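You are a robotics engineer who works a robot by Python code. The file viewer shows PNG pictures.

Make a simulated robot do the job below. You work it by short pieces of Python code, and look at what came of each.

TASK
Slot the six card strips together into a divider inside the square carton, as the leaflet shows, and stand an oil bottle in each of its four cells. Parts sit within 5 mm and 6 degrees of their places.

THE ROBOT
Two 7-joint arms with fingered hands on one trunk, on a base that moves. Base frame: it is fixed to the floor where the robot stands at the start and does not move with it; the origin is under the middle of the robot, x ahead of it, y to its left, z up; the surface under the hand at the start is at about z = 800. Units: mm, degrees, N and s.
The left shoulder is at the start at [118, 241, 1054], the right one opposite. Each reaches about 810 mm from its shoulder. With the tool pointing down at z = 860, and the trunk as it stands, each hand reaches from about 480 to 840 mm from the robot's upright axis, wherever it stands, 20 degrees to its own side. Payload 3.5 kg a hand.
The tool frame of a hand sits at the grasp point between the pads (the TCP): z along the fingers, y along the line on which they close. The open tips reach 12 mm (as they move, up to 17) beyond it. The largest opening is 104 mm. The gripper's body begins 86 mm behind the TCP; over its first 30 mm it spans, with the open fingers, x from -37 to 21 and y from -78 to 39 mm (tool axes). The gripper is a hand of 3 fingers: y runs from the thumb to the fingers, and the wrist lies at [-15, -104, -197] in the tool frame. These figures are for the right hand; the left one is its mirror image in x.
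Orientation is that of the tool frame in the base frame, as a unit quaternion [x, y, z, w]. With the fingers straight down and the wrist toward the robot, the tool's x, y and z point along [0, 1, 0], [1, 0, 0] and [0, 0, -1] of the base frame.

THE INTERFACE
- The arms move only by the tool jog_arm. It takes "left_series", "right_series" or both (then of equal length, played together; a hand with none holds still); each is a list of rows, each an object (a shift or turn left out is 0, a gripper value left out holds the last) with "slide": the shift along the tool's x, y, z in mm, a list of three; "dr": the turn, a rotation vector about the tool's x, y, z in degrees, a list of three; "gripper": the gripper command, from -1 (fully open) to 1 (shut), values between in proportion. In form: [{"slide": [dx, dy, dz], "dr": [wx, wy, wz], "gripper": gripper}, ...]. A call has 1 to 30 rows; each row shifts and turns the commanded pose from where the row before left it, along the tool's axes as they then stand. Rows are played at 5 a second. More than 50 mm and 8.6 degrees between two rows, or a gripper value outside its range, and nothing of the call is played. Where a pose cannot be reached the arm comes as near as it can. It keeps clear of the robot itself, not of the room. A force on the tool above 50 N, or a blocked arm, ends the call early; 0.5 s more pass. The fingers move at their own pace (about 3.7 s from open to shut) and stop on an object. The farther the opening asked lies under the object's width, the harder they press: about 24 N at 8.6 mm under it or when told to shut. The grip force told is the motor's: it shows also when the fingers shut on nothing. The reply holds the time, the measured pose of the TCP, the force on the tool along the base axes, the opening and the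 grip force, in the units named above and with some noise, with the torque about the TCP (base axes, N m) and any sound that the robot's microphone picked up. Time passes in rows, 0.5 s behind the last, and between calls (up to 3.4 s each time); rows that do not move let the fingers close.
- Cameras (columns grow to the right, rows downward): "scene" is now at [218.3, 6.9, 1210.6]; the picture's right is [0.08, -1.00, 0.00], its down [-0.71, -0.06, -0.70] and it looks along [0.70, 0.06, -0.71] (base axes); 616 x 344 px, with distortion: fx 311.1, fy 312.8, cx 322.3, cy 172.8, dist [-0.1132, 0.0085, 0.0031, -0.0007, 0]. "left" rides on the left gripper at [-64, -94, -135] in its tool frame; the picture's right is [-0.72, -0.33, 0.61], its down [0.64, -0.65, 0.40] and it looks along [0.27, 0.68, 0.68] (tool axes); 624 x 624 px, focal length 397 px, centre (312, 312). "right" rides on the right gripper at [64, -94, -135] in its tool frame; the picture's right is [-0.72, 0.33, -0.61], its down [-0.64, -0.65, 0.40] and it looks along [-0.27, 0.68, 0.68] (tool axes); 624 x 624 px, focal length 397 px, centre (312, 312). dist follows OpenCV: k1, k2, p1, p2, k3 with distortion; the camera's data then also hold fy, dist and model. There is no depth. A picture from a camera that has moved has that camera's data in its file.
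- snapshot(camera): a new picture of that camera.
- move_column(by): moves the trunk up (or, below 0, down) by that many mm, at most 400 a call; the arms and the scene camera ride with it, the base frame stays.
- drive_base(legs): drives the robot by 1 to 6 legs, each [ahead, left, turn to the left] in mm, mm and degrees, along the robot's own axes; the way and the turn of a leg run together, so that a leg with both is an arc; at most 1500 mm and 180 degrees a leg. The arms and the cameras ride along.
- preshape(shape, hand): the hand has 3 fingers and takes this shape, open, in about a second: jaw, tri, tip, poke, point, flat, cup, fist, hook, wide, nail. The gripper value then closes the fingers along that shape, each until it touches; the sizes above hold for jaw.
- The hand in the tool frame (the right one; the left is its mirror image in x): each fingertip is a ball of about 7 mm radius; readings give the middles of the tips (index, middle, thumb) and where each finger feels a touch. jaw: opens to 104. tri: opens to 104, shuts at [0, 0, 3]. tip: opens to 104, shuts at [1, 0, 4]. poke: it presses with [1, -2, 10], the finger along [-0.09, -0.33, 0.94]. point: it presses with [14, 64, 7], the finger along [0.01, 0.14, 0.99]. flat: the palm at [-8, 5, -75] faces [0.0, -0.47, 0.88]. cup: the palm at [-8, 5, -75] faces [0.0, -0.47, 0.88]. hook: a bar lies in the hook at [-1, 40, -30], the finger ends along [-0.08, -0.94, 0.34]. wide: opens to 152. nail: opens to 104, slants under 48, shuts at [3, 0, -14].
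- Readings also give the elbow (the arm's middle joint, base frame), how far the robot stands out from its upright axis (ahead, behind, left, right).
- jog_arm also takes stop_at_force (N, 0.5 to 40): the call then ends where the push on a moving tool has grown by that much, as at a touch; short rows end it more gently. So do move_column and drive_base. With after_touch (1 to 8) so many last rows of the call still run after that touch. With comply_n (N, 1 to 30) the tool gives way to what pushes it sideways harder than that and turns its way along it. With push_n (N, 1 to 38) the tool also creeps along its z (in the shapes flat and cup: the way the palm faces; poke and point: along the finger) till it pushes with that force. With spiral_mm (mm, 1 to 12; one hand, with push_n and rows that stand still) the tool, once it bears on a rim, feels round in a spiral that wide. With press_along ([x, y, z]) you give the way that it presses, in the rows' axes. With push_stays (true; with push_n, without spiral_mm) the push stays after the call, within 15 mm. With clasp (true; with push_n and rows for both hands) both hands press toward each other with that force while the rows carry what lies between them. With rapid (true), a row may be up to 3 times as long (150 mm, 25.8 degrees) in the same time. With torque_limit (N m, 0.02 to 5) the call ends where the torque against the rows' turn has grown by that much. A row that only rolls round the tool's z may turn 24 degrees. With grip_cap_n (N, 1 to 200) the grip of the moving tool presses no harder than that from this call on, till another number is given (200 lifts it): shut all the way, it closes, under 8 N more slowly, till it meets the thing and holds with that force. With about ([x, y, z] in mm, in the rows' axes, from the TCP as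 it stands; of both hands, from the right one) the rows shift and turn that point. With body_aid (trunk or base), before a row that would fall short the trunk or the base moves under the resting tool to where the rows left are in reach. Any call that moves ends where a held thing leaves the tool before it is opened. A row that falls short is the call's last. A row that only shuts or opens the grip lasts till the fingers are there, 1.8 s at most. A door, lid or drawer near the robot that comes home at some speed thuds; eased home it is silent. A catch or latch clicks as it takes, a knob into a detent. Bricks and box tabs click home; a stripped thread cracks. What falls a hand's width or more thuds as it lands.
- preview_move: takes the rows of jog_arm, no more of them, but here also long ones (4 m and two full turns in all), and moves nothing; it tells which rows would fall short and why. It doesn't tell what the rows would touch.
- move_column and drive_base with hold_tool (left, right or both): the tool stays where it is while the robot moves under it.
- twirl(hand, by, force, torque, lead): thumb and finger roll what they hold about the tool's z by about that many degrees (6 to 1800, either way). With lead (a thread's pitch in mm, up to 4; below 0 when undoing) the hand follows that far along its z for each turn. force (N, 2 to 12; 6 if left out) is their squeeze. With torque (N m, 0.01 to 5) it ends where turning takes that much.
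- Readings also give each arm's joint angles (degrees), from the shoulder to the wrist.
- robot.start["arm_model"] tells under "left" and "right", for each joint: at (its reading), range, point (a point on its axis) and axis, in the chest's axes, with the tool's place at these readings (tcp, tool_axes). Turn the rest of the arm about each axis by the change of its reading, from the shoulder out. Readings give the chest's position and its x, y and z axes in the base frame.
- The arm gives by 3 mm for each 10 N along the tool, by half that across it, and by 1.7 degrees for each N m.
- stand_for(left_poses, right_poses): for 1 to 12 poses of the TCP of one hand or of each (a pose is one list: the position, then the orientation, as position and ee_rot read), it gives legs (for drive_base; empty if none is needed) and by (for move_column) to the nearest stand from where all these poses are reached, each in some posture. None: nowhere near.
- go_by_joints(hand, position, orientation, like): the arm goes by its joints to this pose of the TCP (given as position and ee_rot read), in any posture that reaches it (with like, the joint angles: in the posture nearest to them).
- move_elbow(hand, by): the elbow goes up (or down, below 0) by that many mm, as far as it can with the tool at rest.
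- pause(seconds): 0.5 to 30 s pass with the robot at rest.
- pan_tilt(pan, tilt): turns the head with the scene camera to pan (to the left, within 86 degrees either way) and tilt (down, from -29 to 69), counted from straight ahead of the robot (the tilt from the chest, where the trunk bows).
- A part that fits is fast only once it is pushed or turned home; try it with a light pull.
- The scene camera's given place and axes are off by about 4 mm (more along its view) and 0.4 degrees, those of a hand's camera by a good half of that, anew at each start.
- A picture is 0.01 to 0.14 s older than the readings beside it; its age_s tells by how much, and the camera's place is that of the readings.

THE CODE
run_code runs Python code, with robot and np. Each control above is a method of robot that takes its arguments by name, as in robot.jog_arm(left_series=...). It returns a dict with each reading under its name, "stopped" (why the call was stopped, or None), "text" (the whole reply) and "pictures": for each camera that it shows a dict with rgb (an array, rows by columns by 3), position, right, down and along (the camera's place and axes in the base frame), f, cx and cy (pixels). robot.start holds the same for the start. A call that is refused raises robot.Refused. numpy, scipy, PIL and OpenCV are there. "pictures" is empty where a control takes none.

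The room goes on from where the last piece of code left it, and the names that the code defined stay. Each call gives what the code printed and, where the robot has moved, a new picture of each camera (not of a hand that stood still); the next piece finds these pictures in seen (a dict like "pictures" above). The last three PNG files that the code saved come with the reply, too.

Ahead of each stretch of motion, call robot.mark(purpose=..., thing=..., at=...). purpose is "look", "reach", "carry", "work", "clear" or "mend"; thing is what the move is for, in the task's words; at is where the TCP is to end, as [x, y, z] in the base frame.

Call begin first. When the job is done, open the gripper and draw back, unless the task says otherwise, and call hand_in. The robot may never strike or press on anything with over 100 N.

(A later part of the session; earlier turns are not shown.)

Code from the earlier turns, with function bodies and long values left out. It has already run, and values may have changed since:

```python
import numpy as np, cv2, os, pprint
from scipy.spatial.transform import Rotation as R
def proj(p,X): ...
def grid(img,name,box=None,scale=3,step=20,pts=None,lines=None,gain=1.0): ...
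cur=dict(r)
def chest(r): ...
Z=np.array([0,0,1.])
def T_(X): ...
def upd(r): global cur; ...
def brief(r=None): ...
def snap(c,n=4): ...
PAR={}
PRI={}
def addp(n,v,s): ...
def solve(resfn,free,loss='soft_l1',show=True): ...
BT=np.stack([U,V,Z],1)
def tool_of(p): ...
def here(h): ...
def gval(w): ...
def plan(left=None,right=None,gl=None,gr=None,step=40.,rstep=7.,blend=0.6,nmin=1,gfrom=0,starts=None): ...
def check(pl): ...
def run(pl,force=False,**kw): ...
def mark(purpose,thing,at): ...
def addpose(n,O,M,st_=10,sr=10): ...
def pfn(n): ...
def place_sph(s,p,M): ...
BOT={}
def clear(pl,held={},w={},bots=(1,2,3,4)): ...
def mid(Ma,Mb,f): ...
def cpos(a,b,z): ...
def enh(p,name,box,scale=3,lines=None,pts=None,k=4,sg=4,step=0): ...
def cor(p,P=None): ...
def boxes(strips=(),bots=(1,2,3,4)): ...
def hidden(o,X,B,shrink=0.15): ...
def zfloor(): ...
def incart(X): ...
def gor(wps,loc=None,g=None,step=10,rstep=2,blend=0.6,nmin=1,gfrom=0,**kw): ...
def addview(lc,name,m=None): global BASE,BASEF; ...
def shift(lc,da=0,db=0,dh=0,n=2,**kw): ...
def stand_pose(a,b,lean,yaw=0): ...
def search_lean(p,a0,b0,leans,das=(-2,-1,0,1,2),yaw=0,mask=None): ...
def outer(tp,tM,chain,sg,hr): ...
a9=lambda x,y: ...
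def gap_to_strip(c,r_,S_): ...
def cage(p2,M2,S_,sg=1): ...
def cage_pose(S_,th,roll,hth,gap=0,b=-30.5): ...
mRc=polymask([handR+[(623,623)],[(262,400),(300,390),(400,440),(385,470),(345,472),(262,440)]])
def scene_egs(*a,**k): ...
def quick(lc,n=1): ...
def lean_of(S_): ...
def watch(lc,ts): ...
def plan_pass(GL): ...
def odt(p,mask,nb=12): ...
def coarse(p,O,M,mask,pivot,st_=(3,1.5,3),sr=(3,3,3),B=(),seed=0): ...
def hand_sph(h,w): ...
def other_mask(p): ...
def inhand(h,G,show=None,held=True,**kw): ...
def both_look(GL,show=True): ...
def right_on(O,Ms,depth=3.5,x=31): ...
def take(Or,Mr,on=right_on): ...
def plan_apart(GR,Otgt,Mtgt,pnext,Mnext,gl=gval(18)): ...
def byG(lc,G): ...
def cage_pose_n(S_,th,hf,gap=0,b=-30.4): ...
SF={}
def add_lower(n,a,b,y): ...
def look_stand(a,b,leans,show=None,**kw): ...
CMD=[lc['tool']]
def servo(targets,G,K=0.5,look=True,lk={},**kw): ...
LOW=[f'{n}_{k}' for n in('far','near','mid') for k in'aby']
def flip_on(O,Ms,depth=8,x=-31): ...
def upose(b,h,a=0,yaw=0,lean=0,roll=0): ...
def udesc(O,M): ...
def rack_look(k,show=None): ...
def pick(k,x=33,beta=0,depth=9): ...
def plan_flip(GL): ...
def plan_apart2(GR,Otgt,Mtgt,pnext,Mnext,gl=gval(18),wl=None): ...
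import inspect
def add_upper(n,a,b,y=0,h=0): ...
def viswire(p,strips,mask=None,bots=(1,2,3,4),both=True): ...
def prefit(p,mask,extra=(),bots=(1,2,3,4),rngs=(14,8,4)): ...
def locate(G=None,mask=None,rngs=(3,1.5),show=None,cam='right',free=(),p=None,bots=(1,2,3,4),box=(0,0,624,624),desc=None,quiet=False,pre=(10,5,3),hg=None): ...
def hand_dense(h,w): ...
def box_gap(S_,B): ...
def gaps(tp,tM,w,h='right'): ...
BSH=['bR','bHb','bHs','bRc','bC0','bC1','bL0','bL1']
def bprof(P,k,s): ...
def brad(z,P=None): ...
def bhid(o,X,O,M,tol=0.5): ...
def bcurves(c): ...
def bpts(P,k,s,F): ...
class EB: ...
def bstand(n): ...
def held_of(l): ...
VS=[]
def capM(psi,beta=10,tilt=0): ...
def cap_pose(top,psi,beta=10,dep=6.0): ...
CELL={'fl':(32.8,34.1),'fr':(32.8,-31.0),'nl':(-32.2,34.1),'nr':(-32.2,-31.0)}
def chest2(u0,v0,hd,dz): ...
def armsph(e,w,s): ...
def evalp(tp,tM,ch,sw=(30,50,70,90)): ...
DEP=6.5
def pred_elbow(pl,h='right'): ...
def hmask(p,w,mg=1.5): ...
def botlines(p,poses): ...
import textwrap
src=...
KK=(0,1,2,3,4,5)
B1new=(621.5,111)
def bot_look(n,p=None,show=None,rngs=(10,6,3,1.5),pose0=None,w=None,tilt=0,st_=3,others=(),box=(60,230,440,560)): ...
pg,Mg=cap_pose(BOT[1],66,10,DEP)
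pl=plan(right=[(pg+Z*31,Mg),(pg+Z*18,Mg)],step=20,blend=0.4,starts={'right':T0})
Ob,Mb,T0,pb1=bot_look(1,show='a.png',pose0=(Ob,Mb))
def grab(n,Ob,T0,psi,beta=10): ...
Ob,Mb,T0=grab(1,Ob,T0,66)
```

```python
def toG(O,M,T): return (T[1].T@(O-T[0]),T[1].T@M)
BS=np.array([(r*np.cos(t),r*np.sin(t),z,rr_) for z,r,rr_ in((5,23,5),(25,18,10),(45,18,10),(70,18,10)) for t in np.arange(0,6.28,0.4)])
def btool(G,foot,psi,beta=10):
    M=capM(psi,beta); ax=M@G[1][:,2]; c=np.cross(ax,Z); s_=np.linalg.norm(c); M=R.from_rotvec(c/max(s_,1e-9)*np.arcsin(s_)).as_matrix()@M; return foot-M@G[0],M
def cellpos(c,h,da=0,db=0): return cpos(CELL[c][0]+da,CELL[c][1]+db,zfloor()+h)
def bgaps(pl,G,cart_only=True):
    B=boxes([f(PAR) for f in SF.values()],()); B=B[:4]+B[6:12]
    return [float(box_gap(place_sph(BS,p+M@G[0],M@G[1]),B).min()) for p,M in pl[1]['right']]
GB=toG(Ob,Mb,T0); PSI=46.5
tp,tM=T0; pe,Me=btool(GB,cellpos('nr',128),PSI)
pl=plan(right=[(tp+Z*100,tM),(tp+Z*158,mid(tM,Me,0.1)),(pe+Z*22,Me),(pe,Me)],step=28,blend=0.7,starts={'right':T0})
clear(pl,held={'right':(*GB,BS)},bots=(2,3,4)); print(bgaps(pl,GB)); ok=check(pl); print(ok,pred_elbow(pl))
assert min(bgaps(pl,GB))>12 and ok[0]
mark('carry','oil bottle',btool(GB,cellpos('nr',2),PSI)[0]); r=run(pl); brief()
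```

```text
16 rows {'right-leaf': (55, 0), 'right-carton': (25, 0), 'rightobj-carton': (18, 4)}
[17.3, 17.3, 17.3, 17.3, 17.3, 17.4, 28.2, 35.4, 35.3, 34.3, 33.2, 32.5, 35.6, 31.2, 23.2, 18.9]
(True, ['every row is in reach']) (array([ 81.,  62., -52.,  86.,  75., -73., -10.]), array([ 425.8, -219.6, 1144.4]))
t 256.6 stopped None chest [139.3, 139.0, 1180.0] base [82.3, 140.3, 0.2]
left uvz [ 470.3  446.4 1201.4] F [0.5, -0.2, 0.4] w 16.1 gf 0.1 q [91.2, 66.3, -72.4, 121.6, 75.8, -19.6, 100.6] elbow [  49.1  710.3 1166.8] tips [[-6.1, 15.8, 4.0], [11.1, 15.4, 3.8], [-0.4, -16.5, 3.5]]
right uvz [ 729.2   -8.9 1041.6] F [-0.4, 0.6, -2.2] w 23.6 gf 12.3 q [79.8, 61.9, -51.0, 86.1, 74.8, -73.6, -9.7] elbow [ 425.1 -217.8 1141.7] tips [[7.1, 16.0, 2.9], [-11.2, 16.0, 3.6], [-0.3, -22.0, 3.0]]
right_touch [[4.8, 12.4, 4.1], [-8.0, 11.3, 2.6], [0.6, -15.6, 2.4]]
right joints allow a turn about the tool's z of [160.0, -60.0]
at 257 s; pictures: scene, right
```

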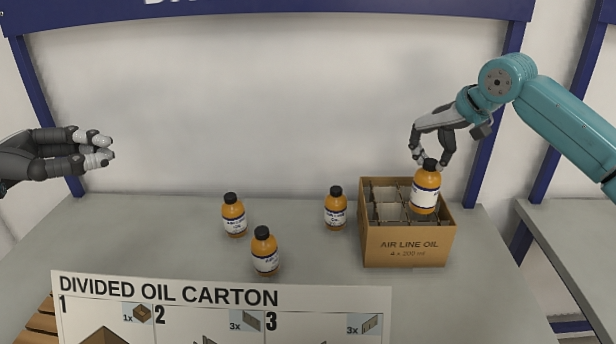

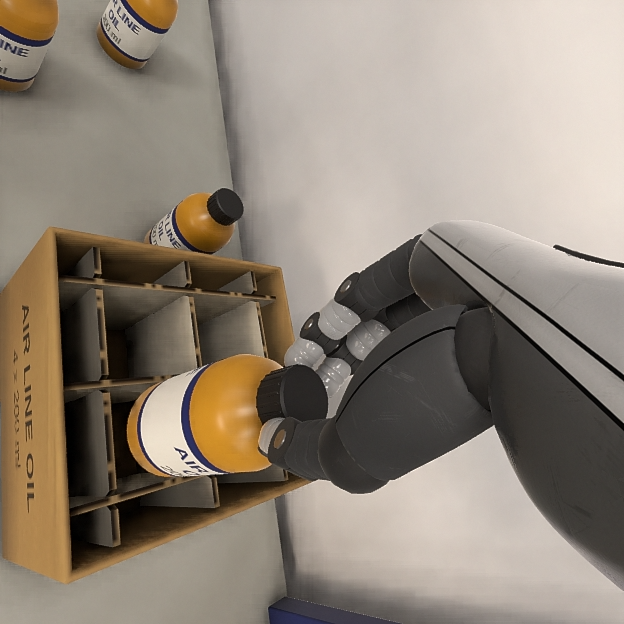

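```python
PLACED={}
def bmask(p,O,M,mg=1.5):
    q=cor(p); m=np.zeros(p['rgb'].shape[:2],np.uint8); t=np.linspace(0,2*np.pi,40)
    for zs in((0.5,3,6,74,80,86,92,96),(99.5,113.5)):
        X=np.vstack([np.c_[(brad(np.array(z))+mg)*np.cos(t),(brad(np.array(z))+mg)*np.sin(t),0*t+z] for z in zs])
        cv2.fillConvexPoly(m,cv2.convexHull(proj(q,O+X@M.T).round().astype(np.int32)),1)
    return m>0
def capmask(p,O,M,mg=2):
    q=cor(p); m=np.zeros(p['rgb'].shape[:2],np.uint8); t=np.linspace(0,2*np.pi,40)
    X=np.vstack([np.c_[(15+mg)*np.cos(t),(15+mg)*np.sin(t),0*t+z] for z in(99,115)]); cv2.fillConvexPoly(m,cv2.convexHull(proj(q,O+X@M.T).round().astype(np.int32)),1)
    for z in np.arange(40,97,2.):
        X=O+np.c_[(brad(np.array(z))+1)*np.cos(t),(brad(np.array(z))+1)*np.sin(t),0*t+z]@M.T; v=~hidden(q['position'],X,boxes([f(PAR) for f in SF.values()],()),shrink=-2.5)
        for u_ in proj(q,X[v]) if v.any() else []: cv2.circle(m,tuple(int(x) for x in u_),4,1,-1)
    return m>0
def bloc(G,cell,bots,show=None,refit=True,free=()):
    p=snap('right'); tp,tM=tool_of(p); O,M=tp+tM@G[0],tM@G[1]
    if refit: O,M,T,_=bot_look(0,p=p,pose0=(O,M),tilt=3,rngs=(5,3,1.5)); G=toG(O,M,T)
    m=hmask(p,cur['right_grip_width'],3)|bmask(p,O,M)
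    for o in PLACED.values(): m|=capmask(p,*o)
    l=locate(p=p,mask=m,bots=bots,free=free); tp,tM=l['tool']; O,M=tp+tM@G[0],tM@G[1]; l['GB']=G; l['B']=(O,M)
    f=incart(O)-np.r_[CELL[cell],0]; t=incart(O+M[:,2]*114)-np.r_[CELL[cell],0]; l['f']=f; l['t']=t; print('FOOT off',np.round(f,2).tolist(),'TOP off',np.round(t,2).tolist())
    if show: grid(p['rgb'],show,(0,130,460,624),2.7,0,lines=viswire(p,list(l['SP'].values()),m,bots)+EB(p,lambda P:(O,M),boxes(list(l['SP'].values()),()),1,hmask(p,25)).lines,gain=1.4)
    return l
lb=bloc(GB,'nr',(2,3,4),'a.png',free=LOW); GB=lb['GB']; CMD[0]=lb['tool']
```

```text
rms 0.90 bt_t0=0.16(0.16) bt_t1=-0.08(0.06) bt_t2=-0.55(0.21) bt_r0=0.11(0.05) bt_r1=0.49(0.07)
n 193 cap top in tool [-2.7 -1.3 -3.1] axis in tool [-0.177, 0.005, -0.984] uvz [728.5 -12.  932. ] tilt [0.47, 0.04]
fit [(317, 0.28), (84, 0.57), (95, 0.14), (215, 0.21), (138, 0.14)] nuis [-1.16, 0.19, 0.05, -0.07, -0.2, 0.06] {'far_a': 65.03, 'far_b': 1.26, 'far_y': -0.07, 'near_a': -64.81, 'near_b': 1.08, 'near_y': 0.19, 'mid_a': 0.06, 'mid_b': 1.15, 'mid_y': 0.03} TCP [-34.99, -28.44, 237.12]
FOOT off [-3.54, 0.06, 126.65] TOP off [-2.17, 0.16, 240.64]
at 257 s; pictures: a.png
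```

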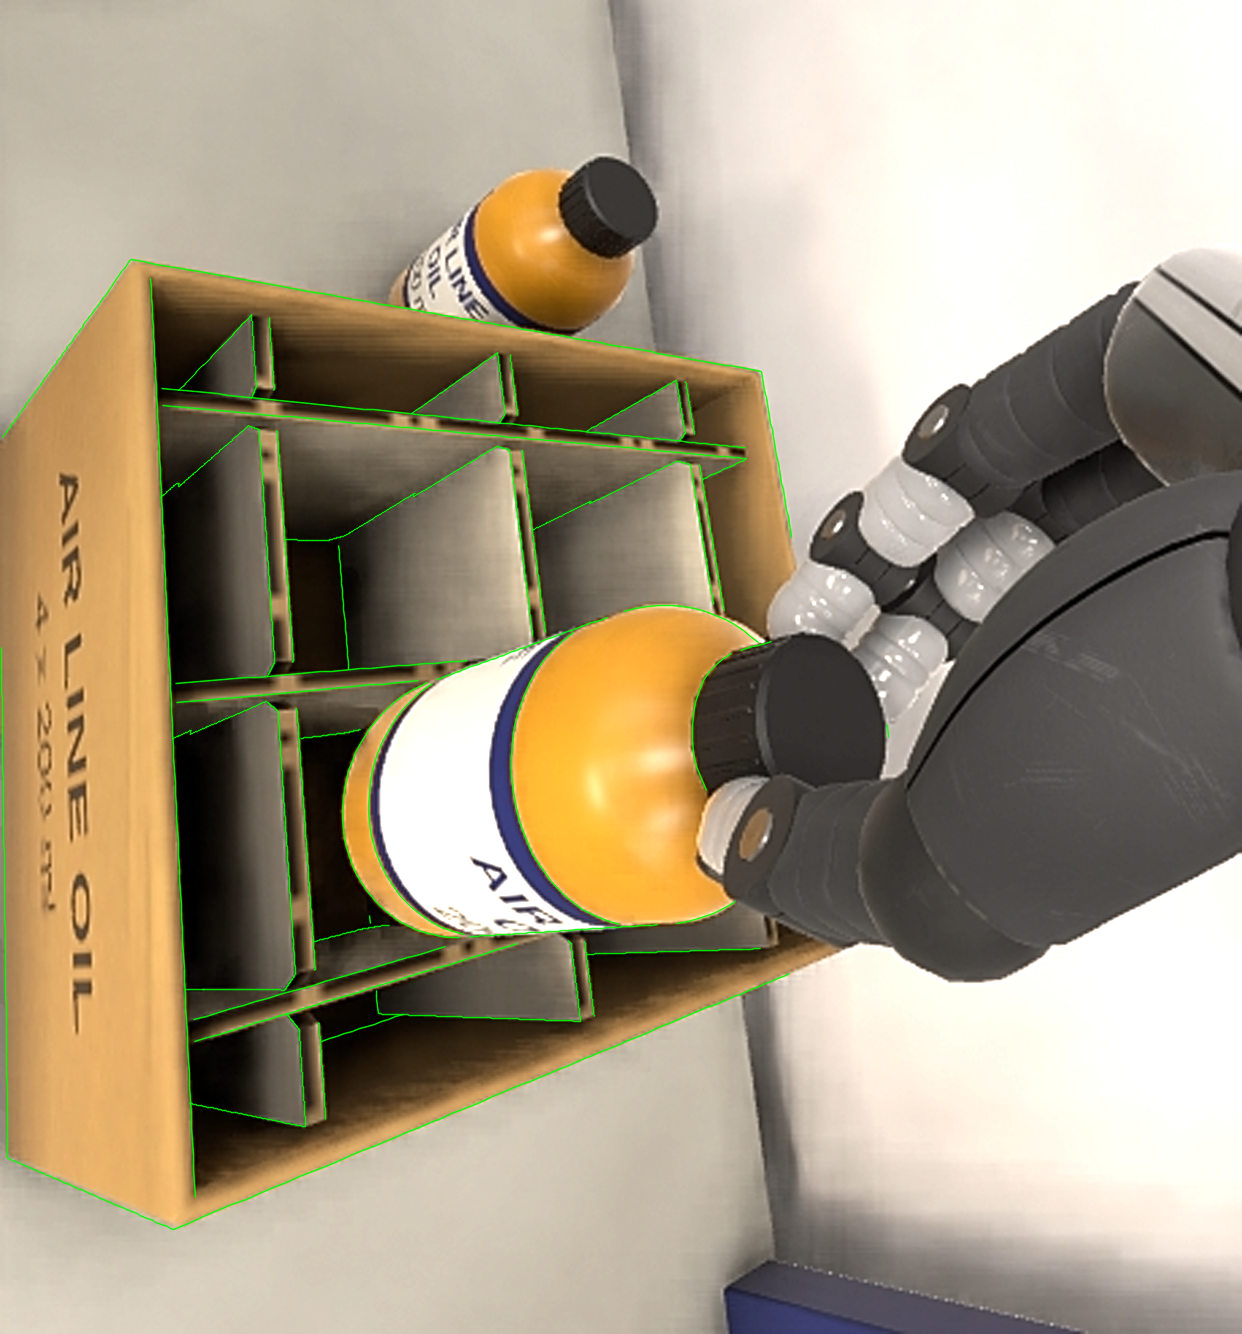

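```python
PAR.update(xm_b=1.15,xl_b=66.15,xr_b=-63.85)
CELL={k:(0.1+32.5*(1 if k[0]=='f' else -1),0.9+32.5*(1 if k[1]=='l' else -1)) for k in CELL}
def bservo(G,cell,hs,bots,psi,K=0.5,show=None,refit=True,**kw):
    wps=[btool(G,cellpos(cell,h),psi) for h in hs]; r=gor(wps,dict(tool=CMD[0]),**kw); CMD[0]=wps[-1]
    l=bloc(G,cell,bots,show,refit); v=l['tool']; k=1 if r['stopped'] else K; print('F',cur['right_contact_force'],cur.get('right_touch'))
    CMD[0]=(CMD[0][0]+k*(v[0]-CMD[0][0]),mid(CMD[0][1],v[1],k)); return l
lb=bservo(GB,'nr',(116,95),(2,3,4),PSI,show='a.png',step=5,rstep=1,stop_at_force=2.5)
for h in(6,4,2,0): print(h,gaps(*btool(GB,cellpos('nr',h),PSI),19),min(gaps(*btool(GB,cellpos('nr',h),PSI),32).values()))
```

```text
rms 0.98 bt_t0=-0.49(0.17) bt_t1=0.14(0.06) bt_t2=0.08(0.22) bt_r0=0.95(0.05) bt_r1=-0.83(0.08)
n 179 cap top in tool [-2.3 -1.7 -3.3] axis in tool [-0.179, -0.017, -0.984] uvz [732.5 -10.3 899.6] tilt [-1.26, -0.96]
fit [(370, 0.26), (71, 0.55), (83, 0.14), (231, 0.18), (59, 0.51)] nuis [0.07, -0.56, -0.6, -0.04, -0.12, -0.01] {} TCP [-33.31, -28.36, 206.32]
FOOT off [1.33, 2.66, 95.96] TOP off [-0.95, 0.86, 209.93]
F [0.0, -0.2, -2.0] [[4.9, 11.9, 3.7], [-8.1, 10.8, 2.6], [0.4, -15.8, 3.1]]
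6 {'wa-': 29.0, 'wb-': 36.4, 'wa+': 82.5, 'wb+': 81.5, 'far': 58.9, 'near': 10.2, 'mid': 2.8, 'xm': 3.0, 'xl': 60.5, 'xr': 12.8} -0.2
4 {'wa-': 28.2, 'wb-': 35.9, 'wa+': 82.0, 'wb+': 80.9, 'far': 58.5, 'near': 9.2, 'mid': 1.2, 'xm': 1.6, 'xl': 59.8, 'xr': 12.2} -1.6
2 {'wa-': 27.3, 'wb-': 35.4, 'wa+': 81.4, 'wb+': 80.4, 'far': 58.0, 'near': 8.1, 'mid': -0.5, 'xm': 0.2, 'xl': 59.1, 'xr': 11.5} -3.1
0 {'wa-': 26.3, 'wb-': 34.9, 'wa+': 80.9, 'wb+': 79.9, 'far': 57.5, 'near': 7.1, 'mid': -2.1, 'xm': -1.1, 'xl': 58.4, 'xr': 10.8} -4.5
at 259 s; pictures: scene, right, a.png
```

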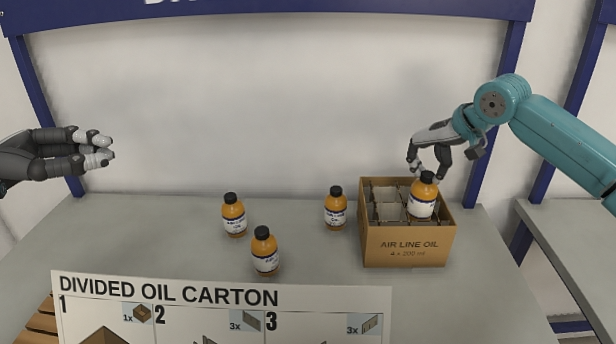

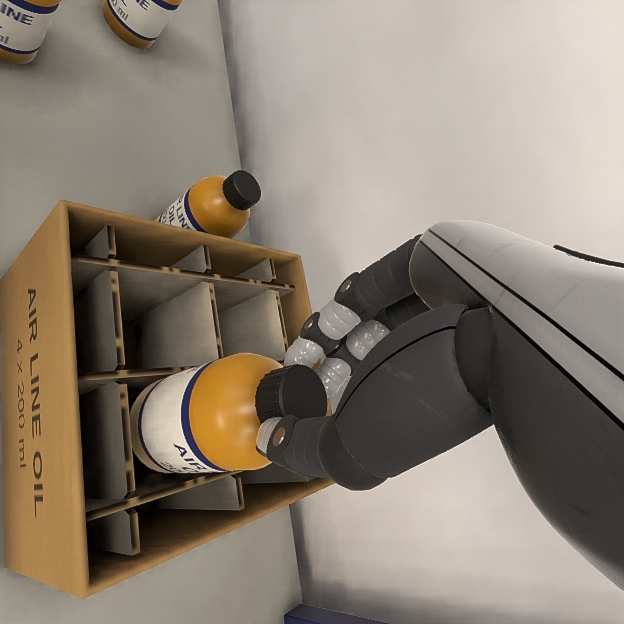

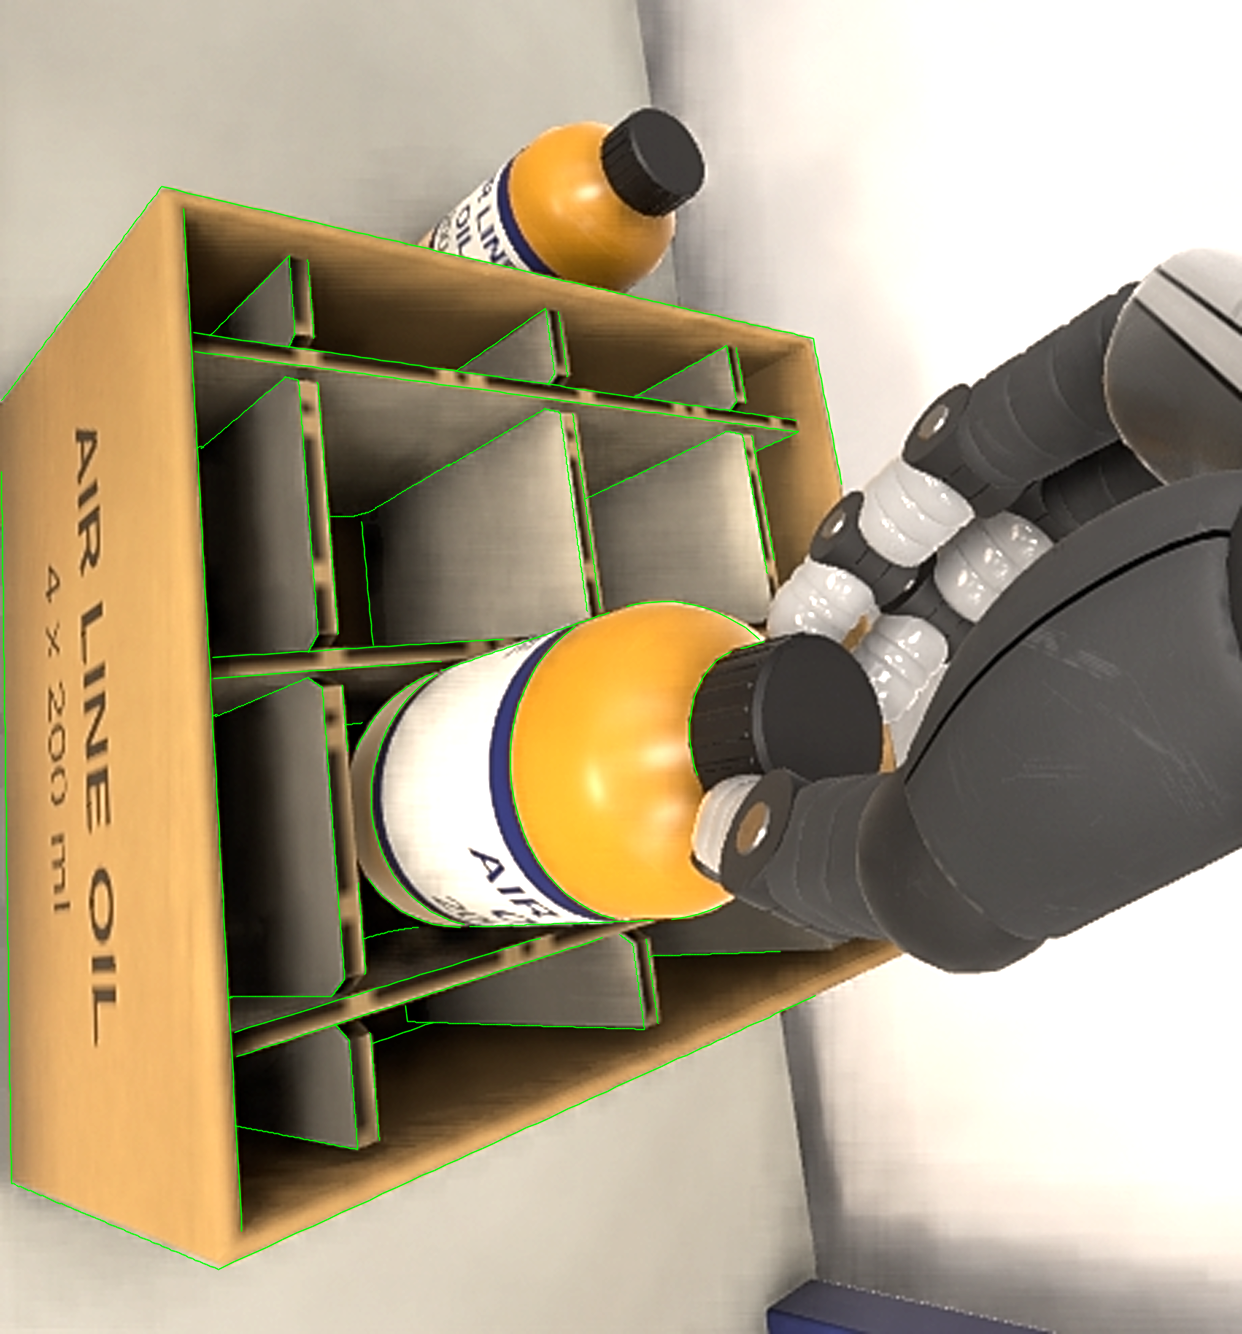

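```python
GB=lb['GB']
def bdown(G,cell,psi,hend=2.5):
    wps=[btool(G,cellpos(cell,75,-0.3,-0.3),psi),btool(G,cellpos(cell,hend,-0.7,-0.7),psi)]
    r=gor(wps,dict(tool=CMD[0]),step=5,rstep=1,stop_at_force=2.5); CMD[0]=wps[-1]; print(cur['right_contact_force'],cur.get('right_touch')); return r
r=bdown(GB,'nr',PSI)
lb=bloc(GB,'nr',(2,3,4),'a.png',refit=False)
Lp=snap('left'); enh(Lp,'b.png',(360,440,560,624),6,k=1.5)
```

```text
[0.3, 0.0, -2.0] [[5.7, 11.7, 3.8], [-7.7, 10.8, 3.9], [-0.1, -15.9, 3.0]]
fit [(420, 0.38), (29, 0.65), (42, 0.16), (226, 0.27), (119, 0.14)] nuis [-1.01, -0.05, -0.33, -0.07, -0.17, 0.1] {} TCP [-33.35, -29.47, 113.38]
FOOT off [-1.17, -0.38, 3.03] TOP off [-0.92, -0.19, 117.03]
at 264 s; pictures: scene, right, a.png, b.png
```

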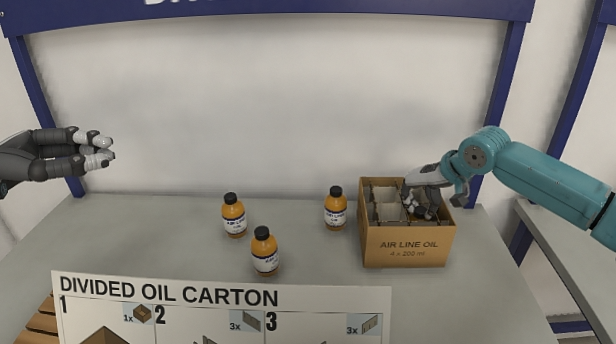

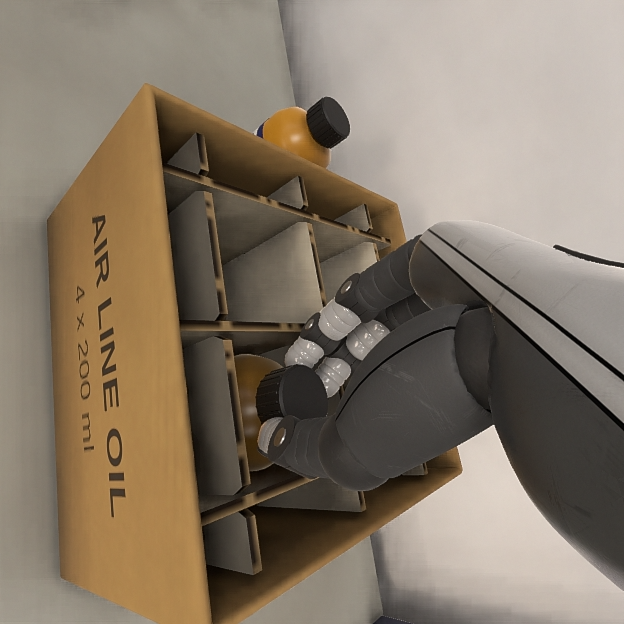

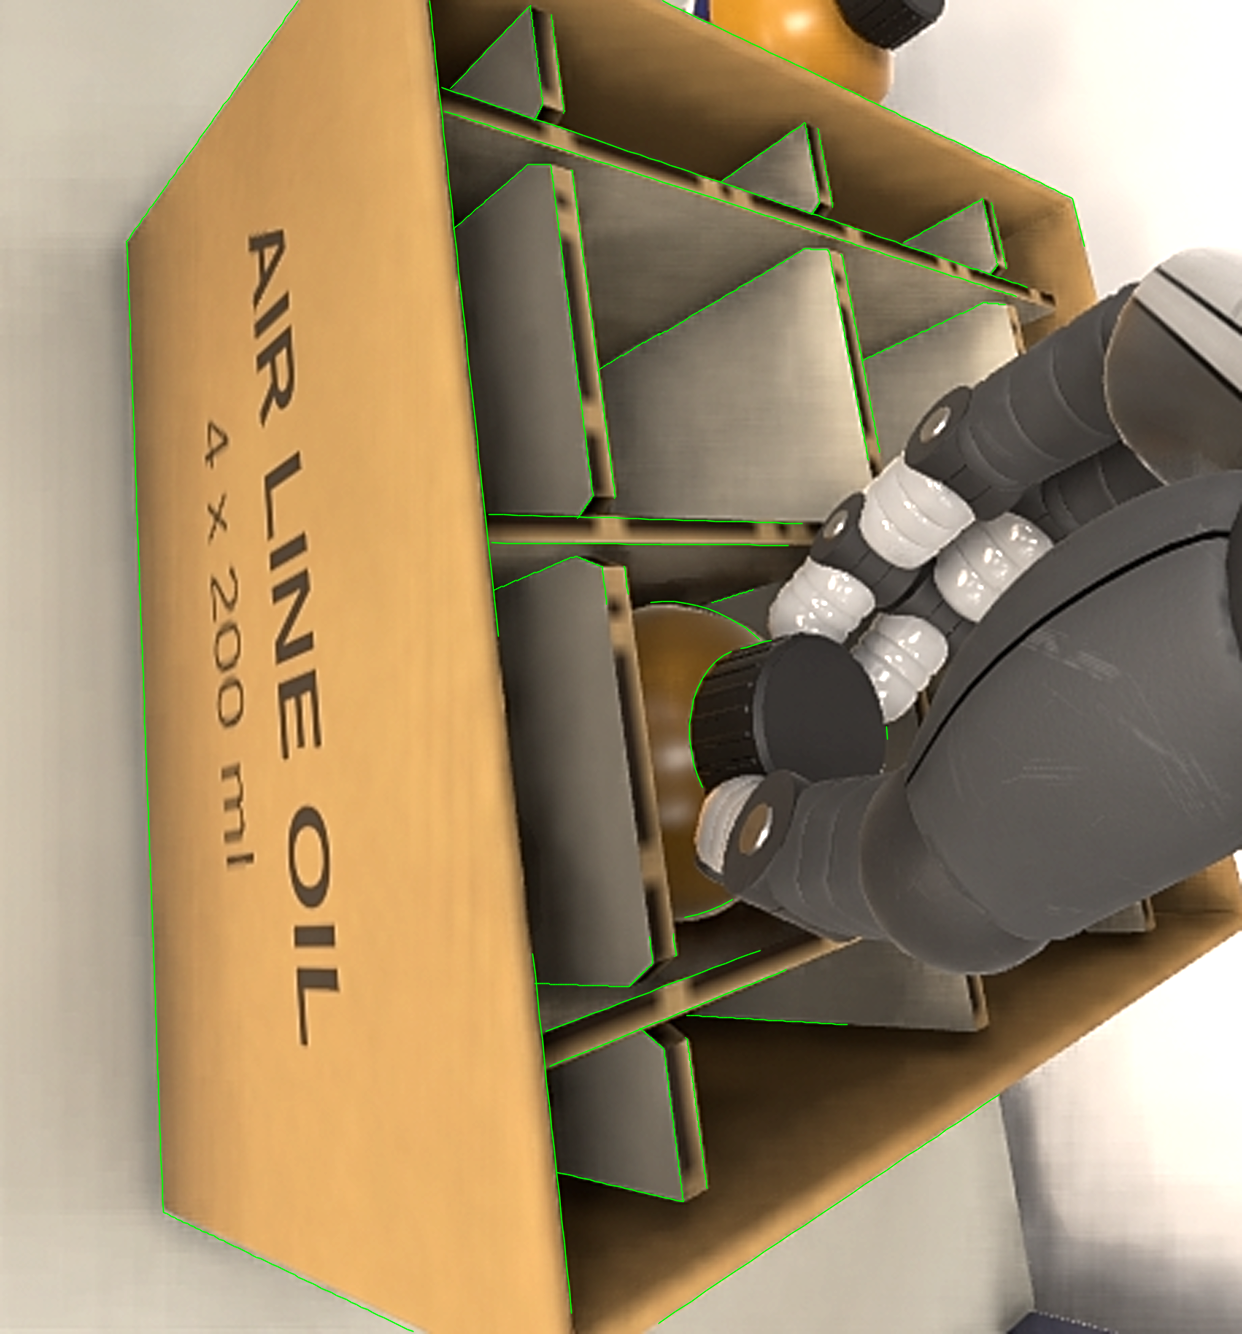

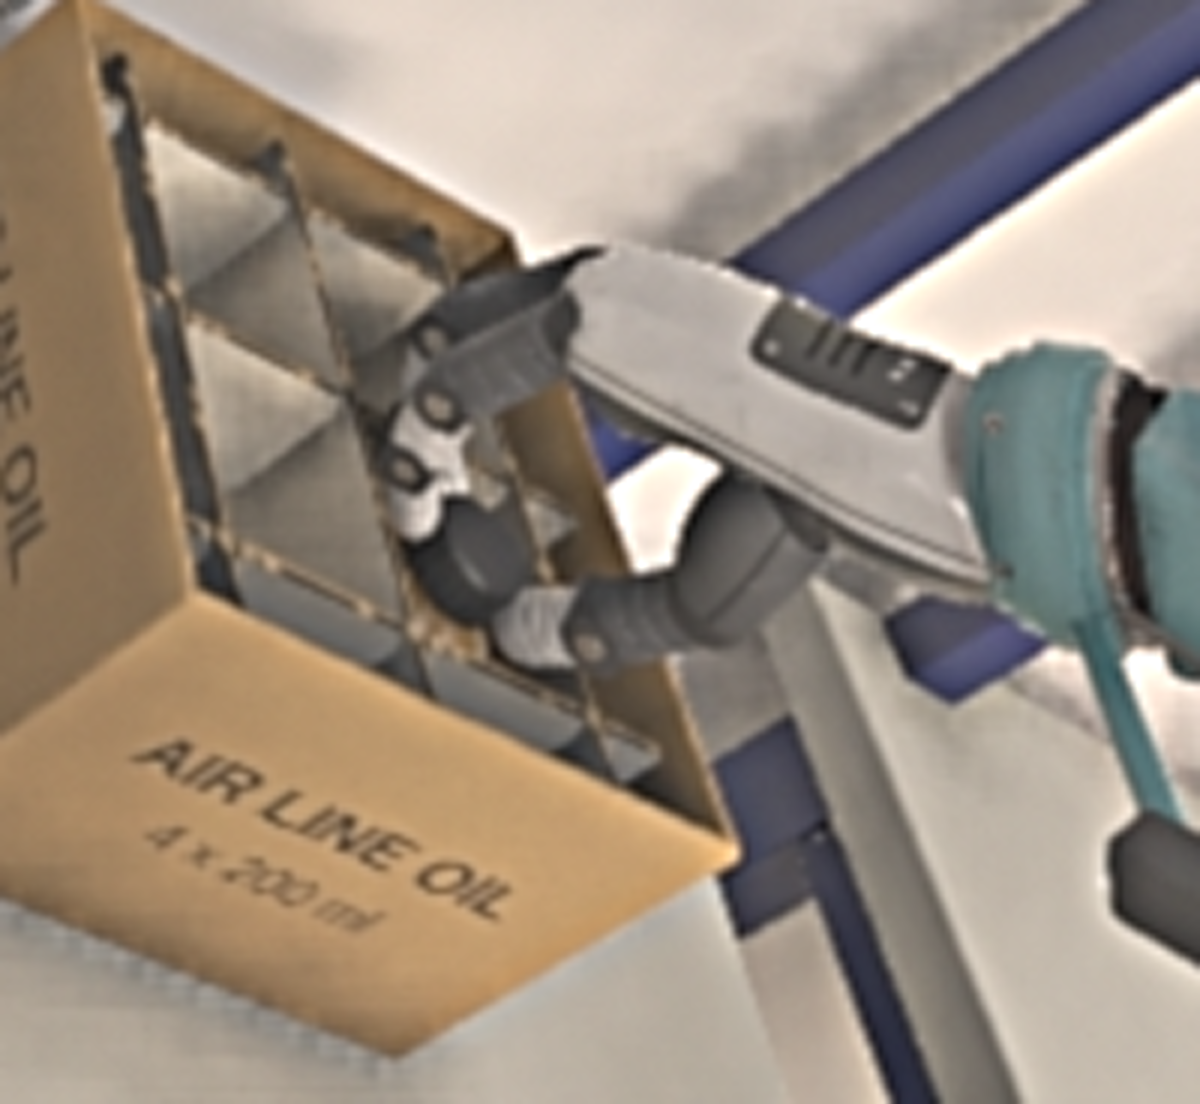

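```python
r=shift(lb,0,0,-3.8,n=3,stop_at_force=1.5); print(r['stopped'],cur['right_contact_force'],cur.get('right_touch'),cur['right_grasp_force'])
def brelease():
    tp,tM=here('right'); mark('clear','oil bottle',tp+Z*35)
    r=upd(robot.jog_arm(right_series=[{'gripper':gval(31.5)},{'slide':[0,-0.7,0]}])); print('open',cur['right_grip_width'],cur['right_grasp_force'],cur.get('right_touch'),cur['right_contact_force'])
brelease()
lb=bloc(GB,'nr',(2,3,4),'a.png',refit=False)
def plan_reach(n,psi,beta=10,hpre=20):
    tp,tM=here('right'); pg,Mg=cap_pose(BOT[n],psi,beta,DEP)
    return plan(right=[(tp+Z*52,tM),(pg+Z*52,Mg),(pg+Z*hpre,Mg)],gr=gval(46),step=28,blend=0.7,gfrom=0.3,starts={'right':(tp,tM)}),pg
pl,pg=plan_reach(2,36); clear(pl,w={'right':40},bots=(2,3,4)); print([min(gaps(*x,30 if i<4 else 46).values()) for i,x in enumerate(pl[1]['right'])]); print(check(pl),pred_elbow(pl))
for psi in(25,36,46): print(psi,gaps(*cap_pose(BOT[2],psi,10,DEP),46)['wb+'],evalp(*cap_pose(BOT[2],psi,10,DEP),chest(cur))[0],evalp(*cap_pose(BOT[2]+Z*160,psi,10,DEP),chest(cur))[0])
print([np.round(T_(x[0]),1).tolist() for x in pl[1]['right']])
```

```text
stopped in row 3 (right hand): the force on the tool changed by as much as was asked; the commanded pose now lies on the row's line, as far along as the tool got [-0.3, -0.9, -1.9] [[4.4, 12.1, 4.5], [-8.3, 11.1, 3.2], [-0.7, -15.6, 3.1]] 12.1
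open 31.2 0.1 None [-0.4, 0.1, -1.2]
fit [(435, 0.26), (20, 0.4), (41, 0.23), (61, 0.4), (39, 0.46)] nuis [-0.57, 0.82, -0.17, 0.12, -0.28, 0.22] {} TCP [-33.7, -29.41, 112.73]
FOOT off [-1.65, 0.08, 2.37] TOP off [-1.26, -0.14, 116.37]
14 rows {'right-carton': (26, 0), 'right-wall': (32, 13), 'right-bot': (15, 13)}
[2.6, 12.4, 27.9, 39.8, 41.6, 41.8, 32.5, 30.7, 31.4, 31.9, 39.0, 39.5, 38.0, 37.2]
(True, ['every row is in reach']) (array([ 83.,  22., -61.,  44.,  53., -58.,   1.]), array([ 480.5,  -19.4, 1115.5]))
25 40.2 562 565
36 33.2 562 565
46 27.5 566 569
[[730.0, -10.3, 924.3], [730.2, -10.0, 937.0], [731.2, -7.5, 953.9], [736.6, 4.6, 966.4], [746.1, 26.1, 968.3], [756.6, 49.9, 967.5], [767.1, 73.9, 966.6], [777.7, 97.8, 965.7], [788.3, 121.8, 964.8], [798.7, 145.4, 963.6], [807.5, 165.4, 958.5], [811.1, 173.5, 947.4], [812.1, 175.7, 936.6], [812.3, 176.4, 930.7]]
at 266 s; pictures: scene, right, a.png
```

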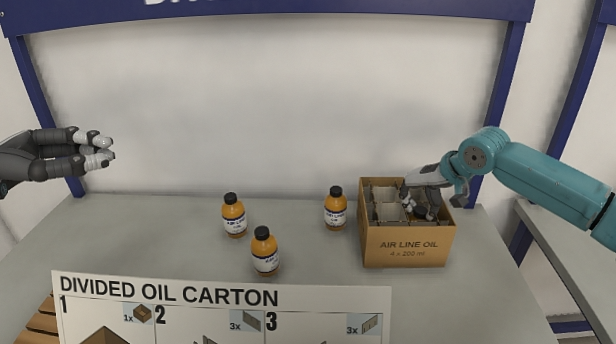

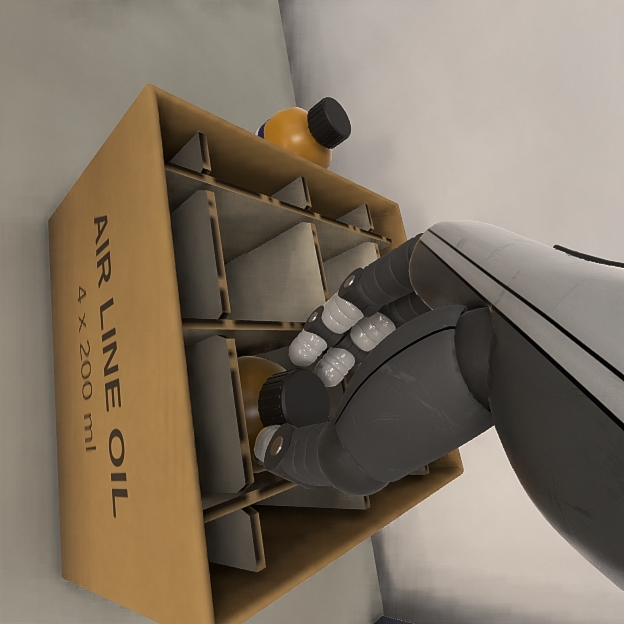

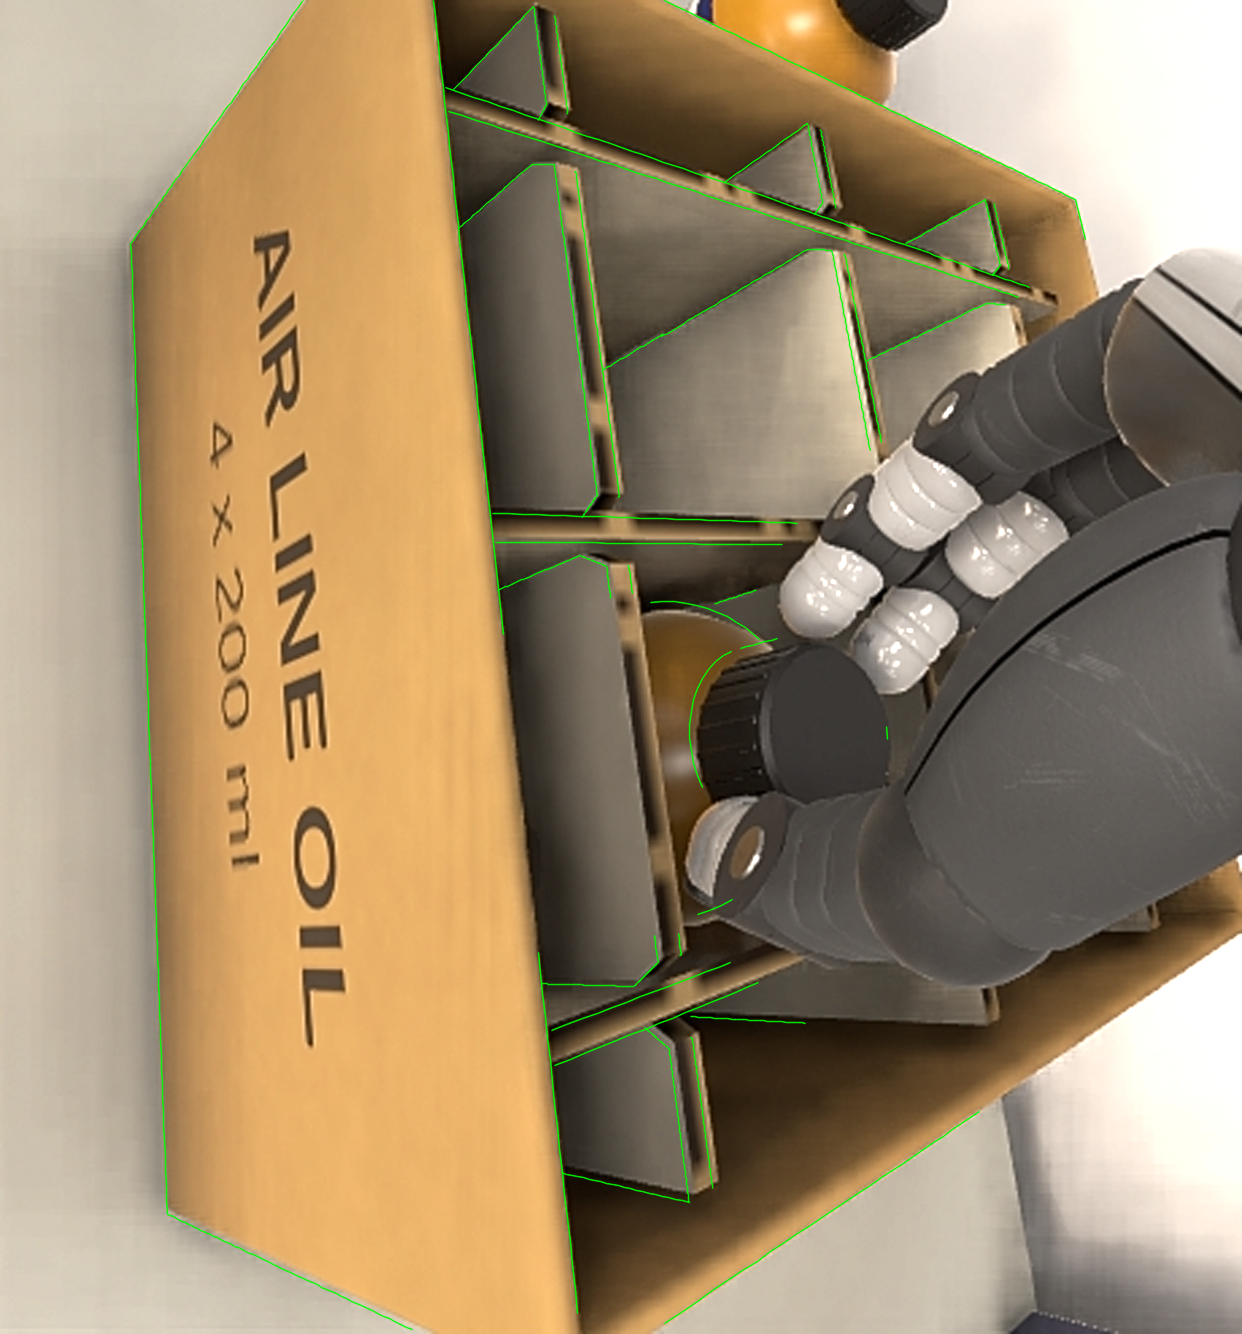

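```python
PLACED['nr']=(cellpos('nr',0,-1,-0.5),np.eye(3))
pl,pg=plan_reach(2,40); mark('reach','oil bottle',pg); r=run(pl); brief()
Ob,Mb,T0,pb1=bot_look(2,show='a.png')
```

```text
t 269.4 stopped None chest [139.0, 140.0, 1180.1] base [82.3, 140.3, 0.2]
left uvz [ 470.1  446.5 1201.5] F [-0.4, -0.2, 0.3] w 16.1 gf 0.0 q [91.1, 66.3, -72.5, 121.6, 75.7, -19.5, 100.6] elbow [  52.8  711.9 1166.3] tips [[-6.1, 15.8, 4.0], [11.1, 15.4, 3.8], [-0.4, -16.5, 3.5]]
right uvz [811.7 176.2 930.6] F [0.5, -0.7, 0.1] w 43.8 gf 0.1 q [82.7, 22.2, -58.3, 42.8, 54.5, -58.1, -5.2] elbow [ 478.6  -24.  1113.2] tips [[6.4, 29.8, 3.9], [-11.6, 29.8, 3.9], [-0.6, -30.7, 3.1]]
right joints allow a turn about the tool's z of [70.0, -10.0]
rms 1.02 bt_t0=0.01(0.07) bt_t1=-0.52(0.04) bt_t2=1.42(0.15)
n 224 cap top in tool [ 0.8  0.8 15.2] axis in tool [-0.172, 0.0, -0.985] uvz [813.7 174.3 801.7] tilt [0.0, 0.0]
at 269 s; pictures: scene, right, a.png
```

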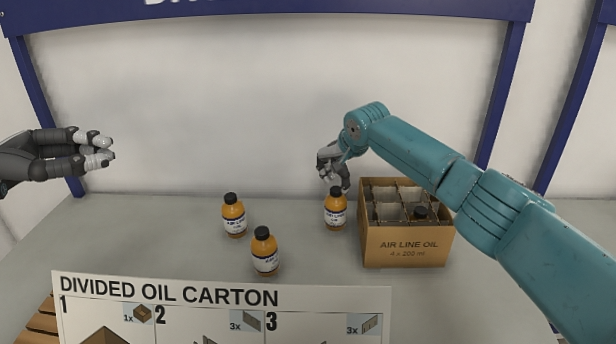

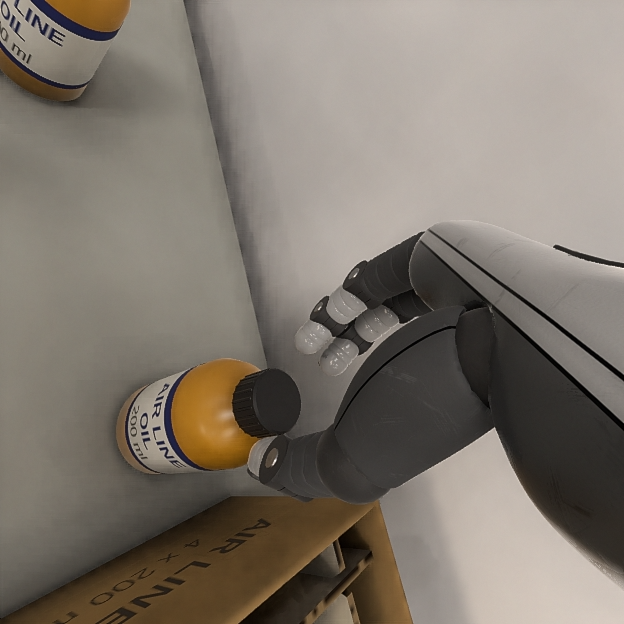

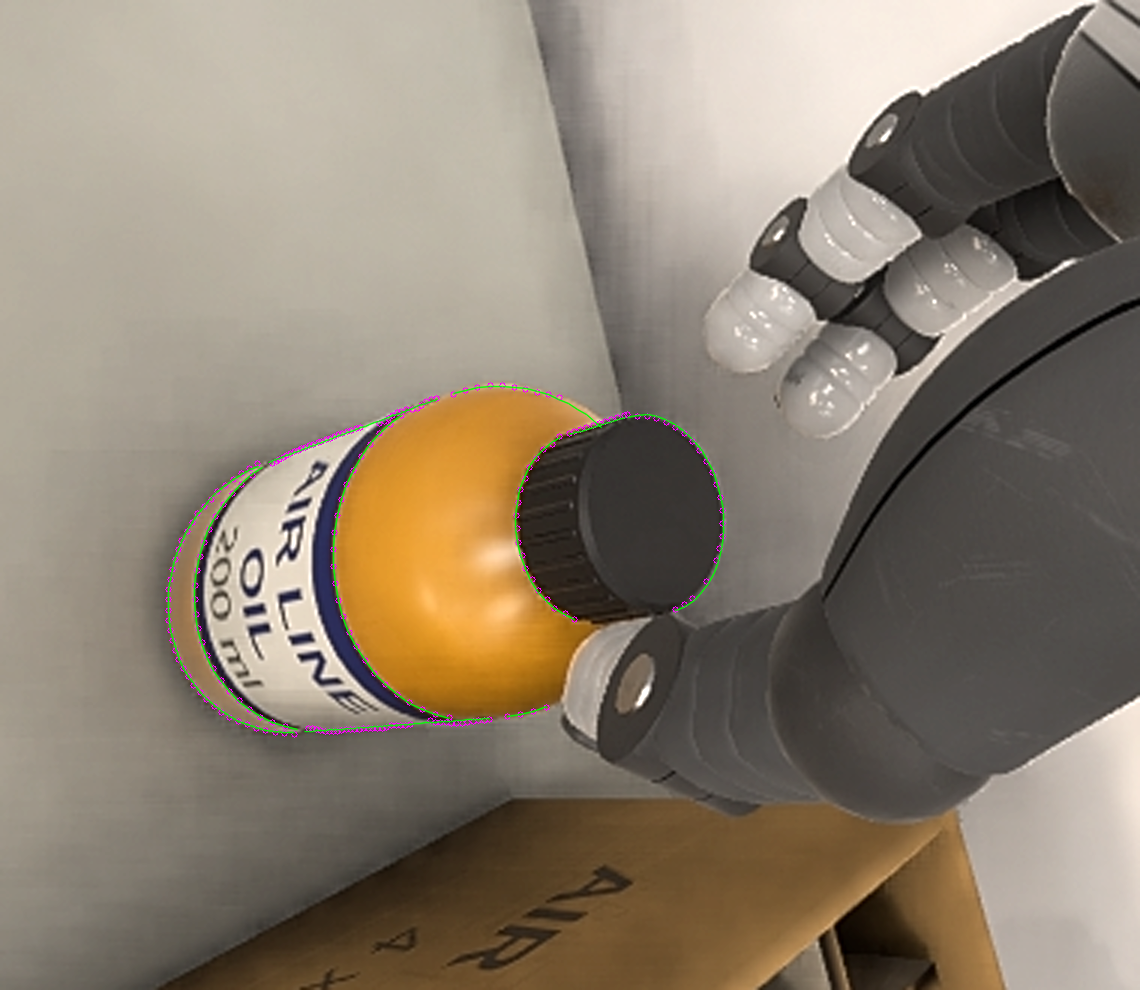

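```python
def cap_pose(top,psi,beta=10,dep=6.0):
    M=capM(psi,beta); return top-Z*dep-M@np.array([-1.5,-1.3,3.3]),M
DEP=6.2
Ob,Mb,T0=grab(2,Ob,T0,40)
assert len(cur.get('right_touch',[]))>=3 and cur['right_grasp_force']>6
def plan_carry(GB,T0,cell,psi=PSI):
    tp,tM=T0; pe,Me=btool(GB,cellpos(cell,126,1.0),psi)
    return plan(right=[(tp+Z*100,tM),(tp+Z*158,mid(tM,Me,0.1)),(pe+Z*24,Me),(pe,Me)],step=28,blend=0.7,starts={'right':T0})
GB=toG(Ob,Mb,T0); pl=plan_carry(GB,T0,'fr')
clear(pl,held={'right':(*GB,BS)},bots=(3,4)); print(bgaps(pl,GB)); ok=check(pl); print(ok,pred_elbow(pl))
assert min(bgaps(pl,GB))>12 and ok[0]
mark('carry','oil bottle',btool(GB,cellpos('fr',2),PSI)[0]); r=run(pl); print(cur['right_contact_force'],cur.get('right_touch'))
lb=bloc(GB,'fr',(3,4),'c.png',free=LOW); GB=lb['GB']; CMD[0]=lb['tool']
```

```text
rms 0.88 bt_t0=1.25(0.07) bt_t1=0.48(0.04) bt_t2=0.14(0.14)
n 198 cap top in tool [-2.6 -1.3 -2.9] axis in tool [-0.173, 0.0, -0.985] uvz [814.7 175.2 801.8] tilt [0.0, 0.0]
trim [0.  0.  0.2]
22.1 8.4 [[3.8, 10.4, 3.9], [-9.2, 9.7, 3.6], [-0.4, -16.4, 2.6]] [0.4, -0.2, 0.5] [[5.6, 15.9, 4.0], [-11.3, 15.7, 4.0], [0.0, -23.4, 2.3]]
rms 0.72 bt_t0=-1.34(0.14) bt_t1=-0.07(0.08) bt_t2=1.18(0.20) bt_r0=-0.04(0.05) bt_r1=-0.20(0.06)
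n 190 cap top in tool [-2.7 -2.7 -3.7] axis in tool [-0.171, -0.002, -0.985] uvz [813.8 174.7 803. ] tilt [-0.21, -0.03]
17 rows {'right-carton': (41, 0), 'right-wall': (37, 5), 'rightobj-carton': (31, 16), 'rightobj-wall': (58, 0)}
[33.1, 33.1, 33.1, 33.1, 33.1, 33.1, 38.9, 39.6, 35.6, 34.9, 34.1, 41.1, 41.1, 37.9, 29.9, 21.6, 16.8]
(True, ['every row is in reach']) (array([ 85.,  49., -48.,  60.,  71., -74., -25.]), array([ 460.8, -156.3, 1145.6]))
[1.0, -0.2, -2.7] [[4.0, 11.6, 3.8], [-7.6, 10.3, 3.3], [-1.3, -17.5, 2.9]]
rms 0.97 bt_t0=0.16(0.15) bt_t1=-0.02(0.09) bt_t2=-0.19(0.22) bt_r0=0.49(0.05) bt_r1=0.55(0.06)
n 197 cap top in tool [-2.8 -2.5 -3.5] axis in tool [-0.182, 0.004, -0.983] uvz [793.8 -13.3 929.5] tilt [0.96, -0.24]
fit [(199, 0.18), (76, 0.68), (139, 0.18), (0, 0), (257, 0.21)] nuis [-2.34, 1.35, -0.12, 0.23, 0.27, 0.0] {'far_a': 65.66, 'far_b': 1.56, 'far_y': 0.0, 'near_a': -64.81, 'near_b': 1.08, 'near_y': 0.19, 'mid_a': 1.94, 'mid_b': 1.56, 'mid_y': -0.14} TCP [32.3, -30.53, 234.34]
FOOT off [-1.79, -1.45, 124.29] TOP off [-0.48, -2.27, 238.28]
at 277 s; pictures: scene, right, b.png, a.png, c.png
```

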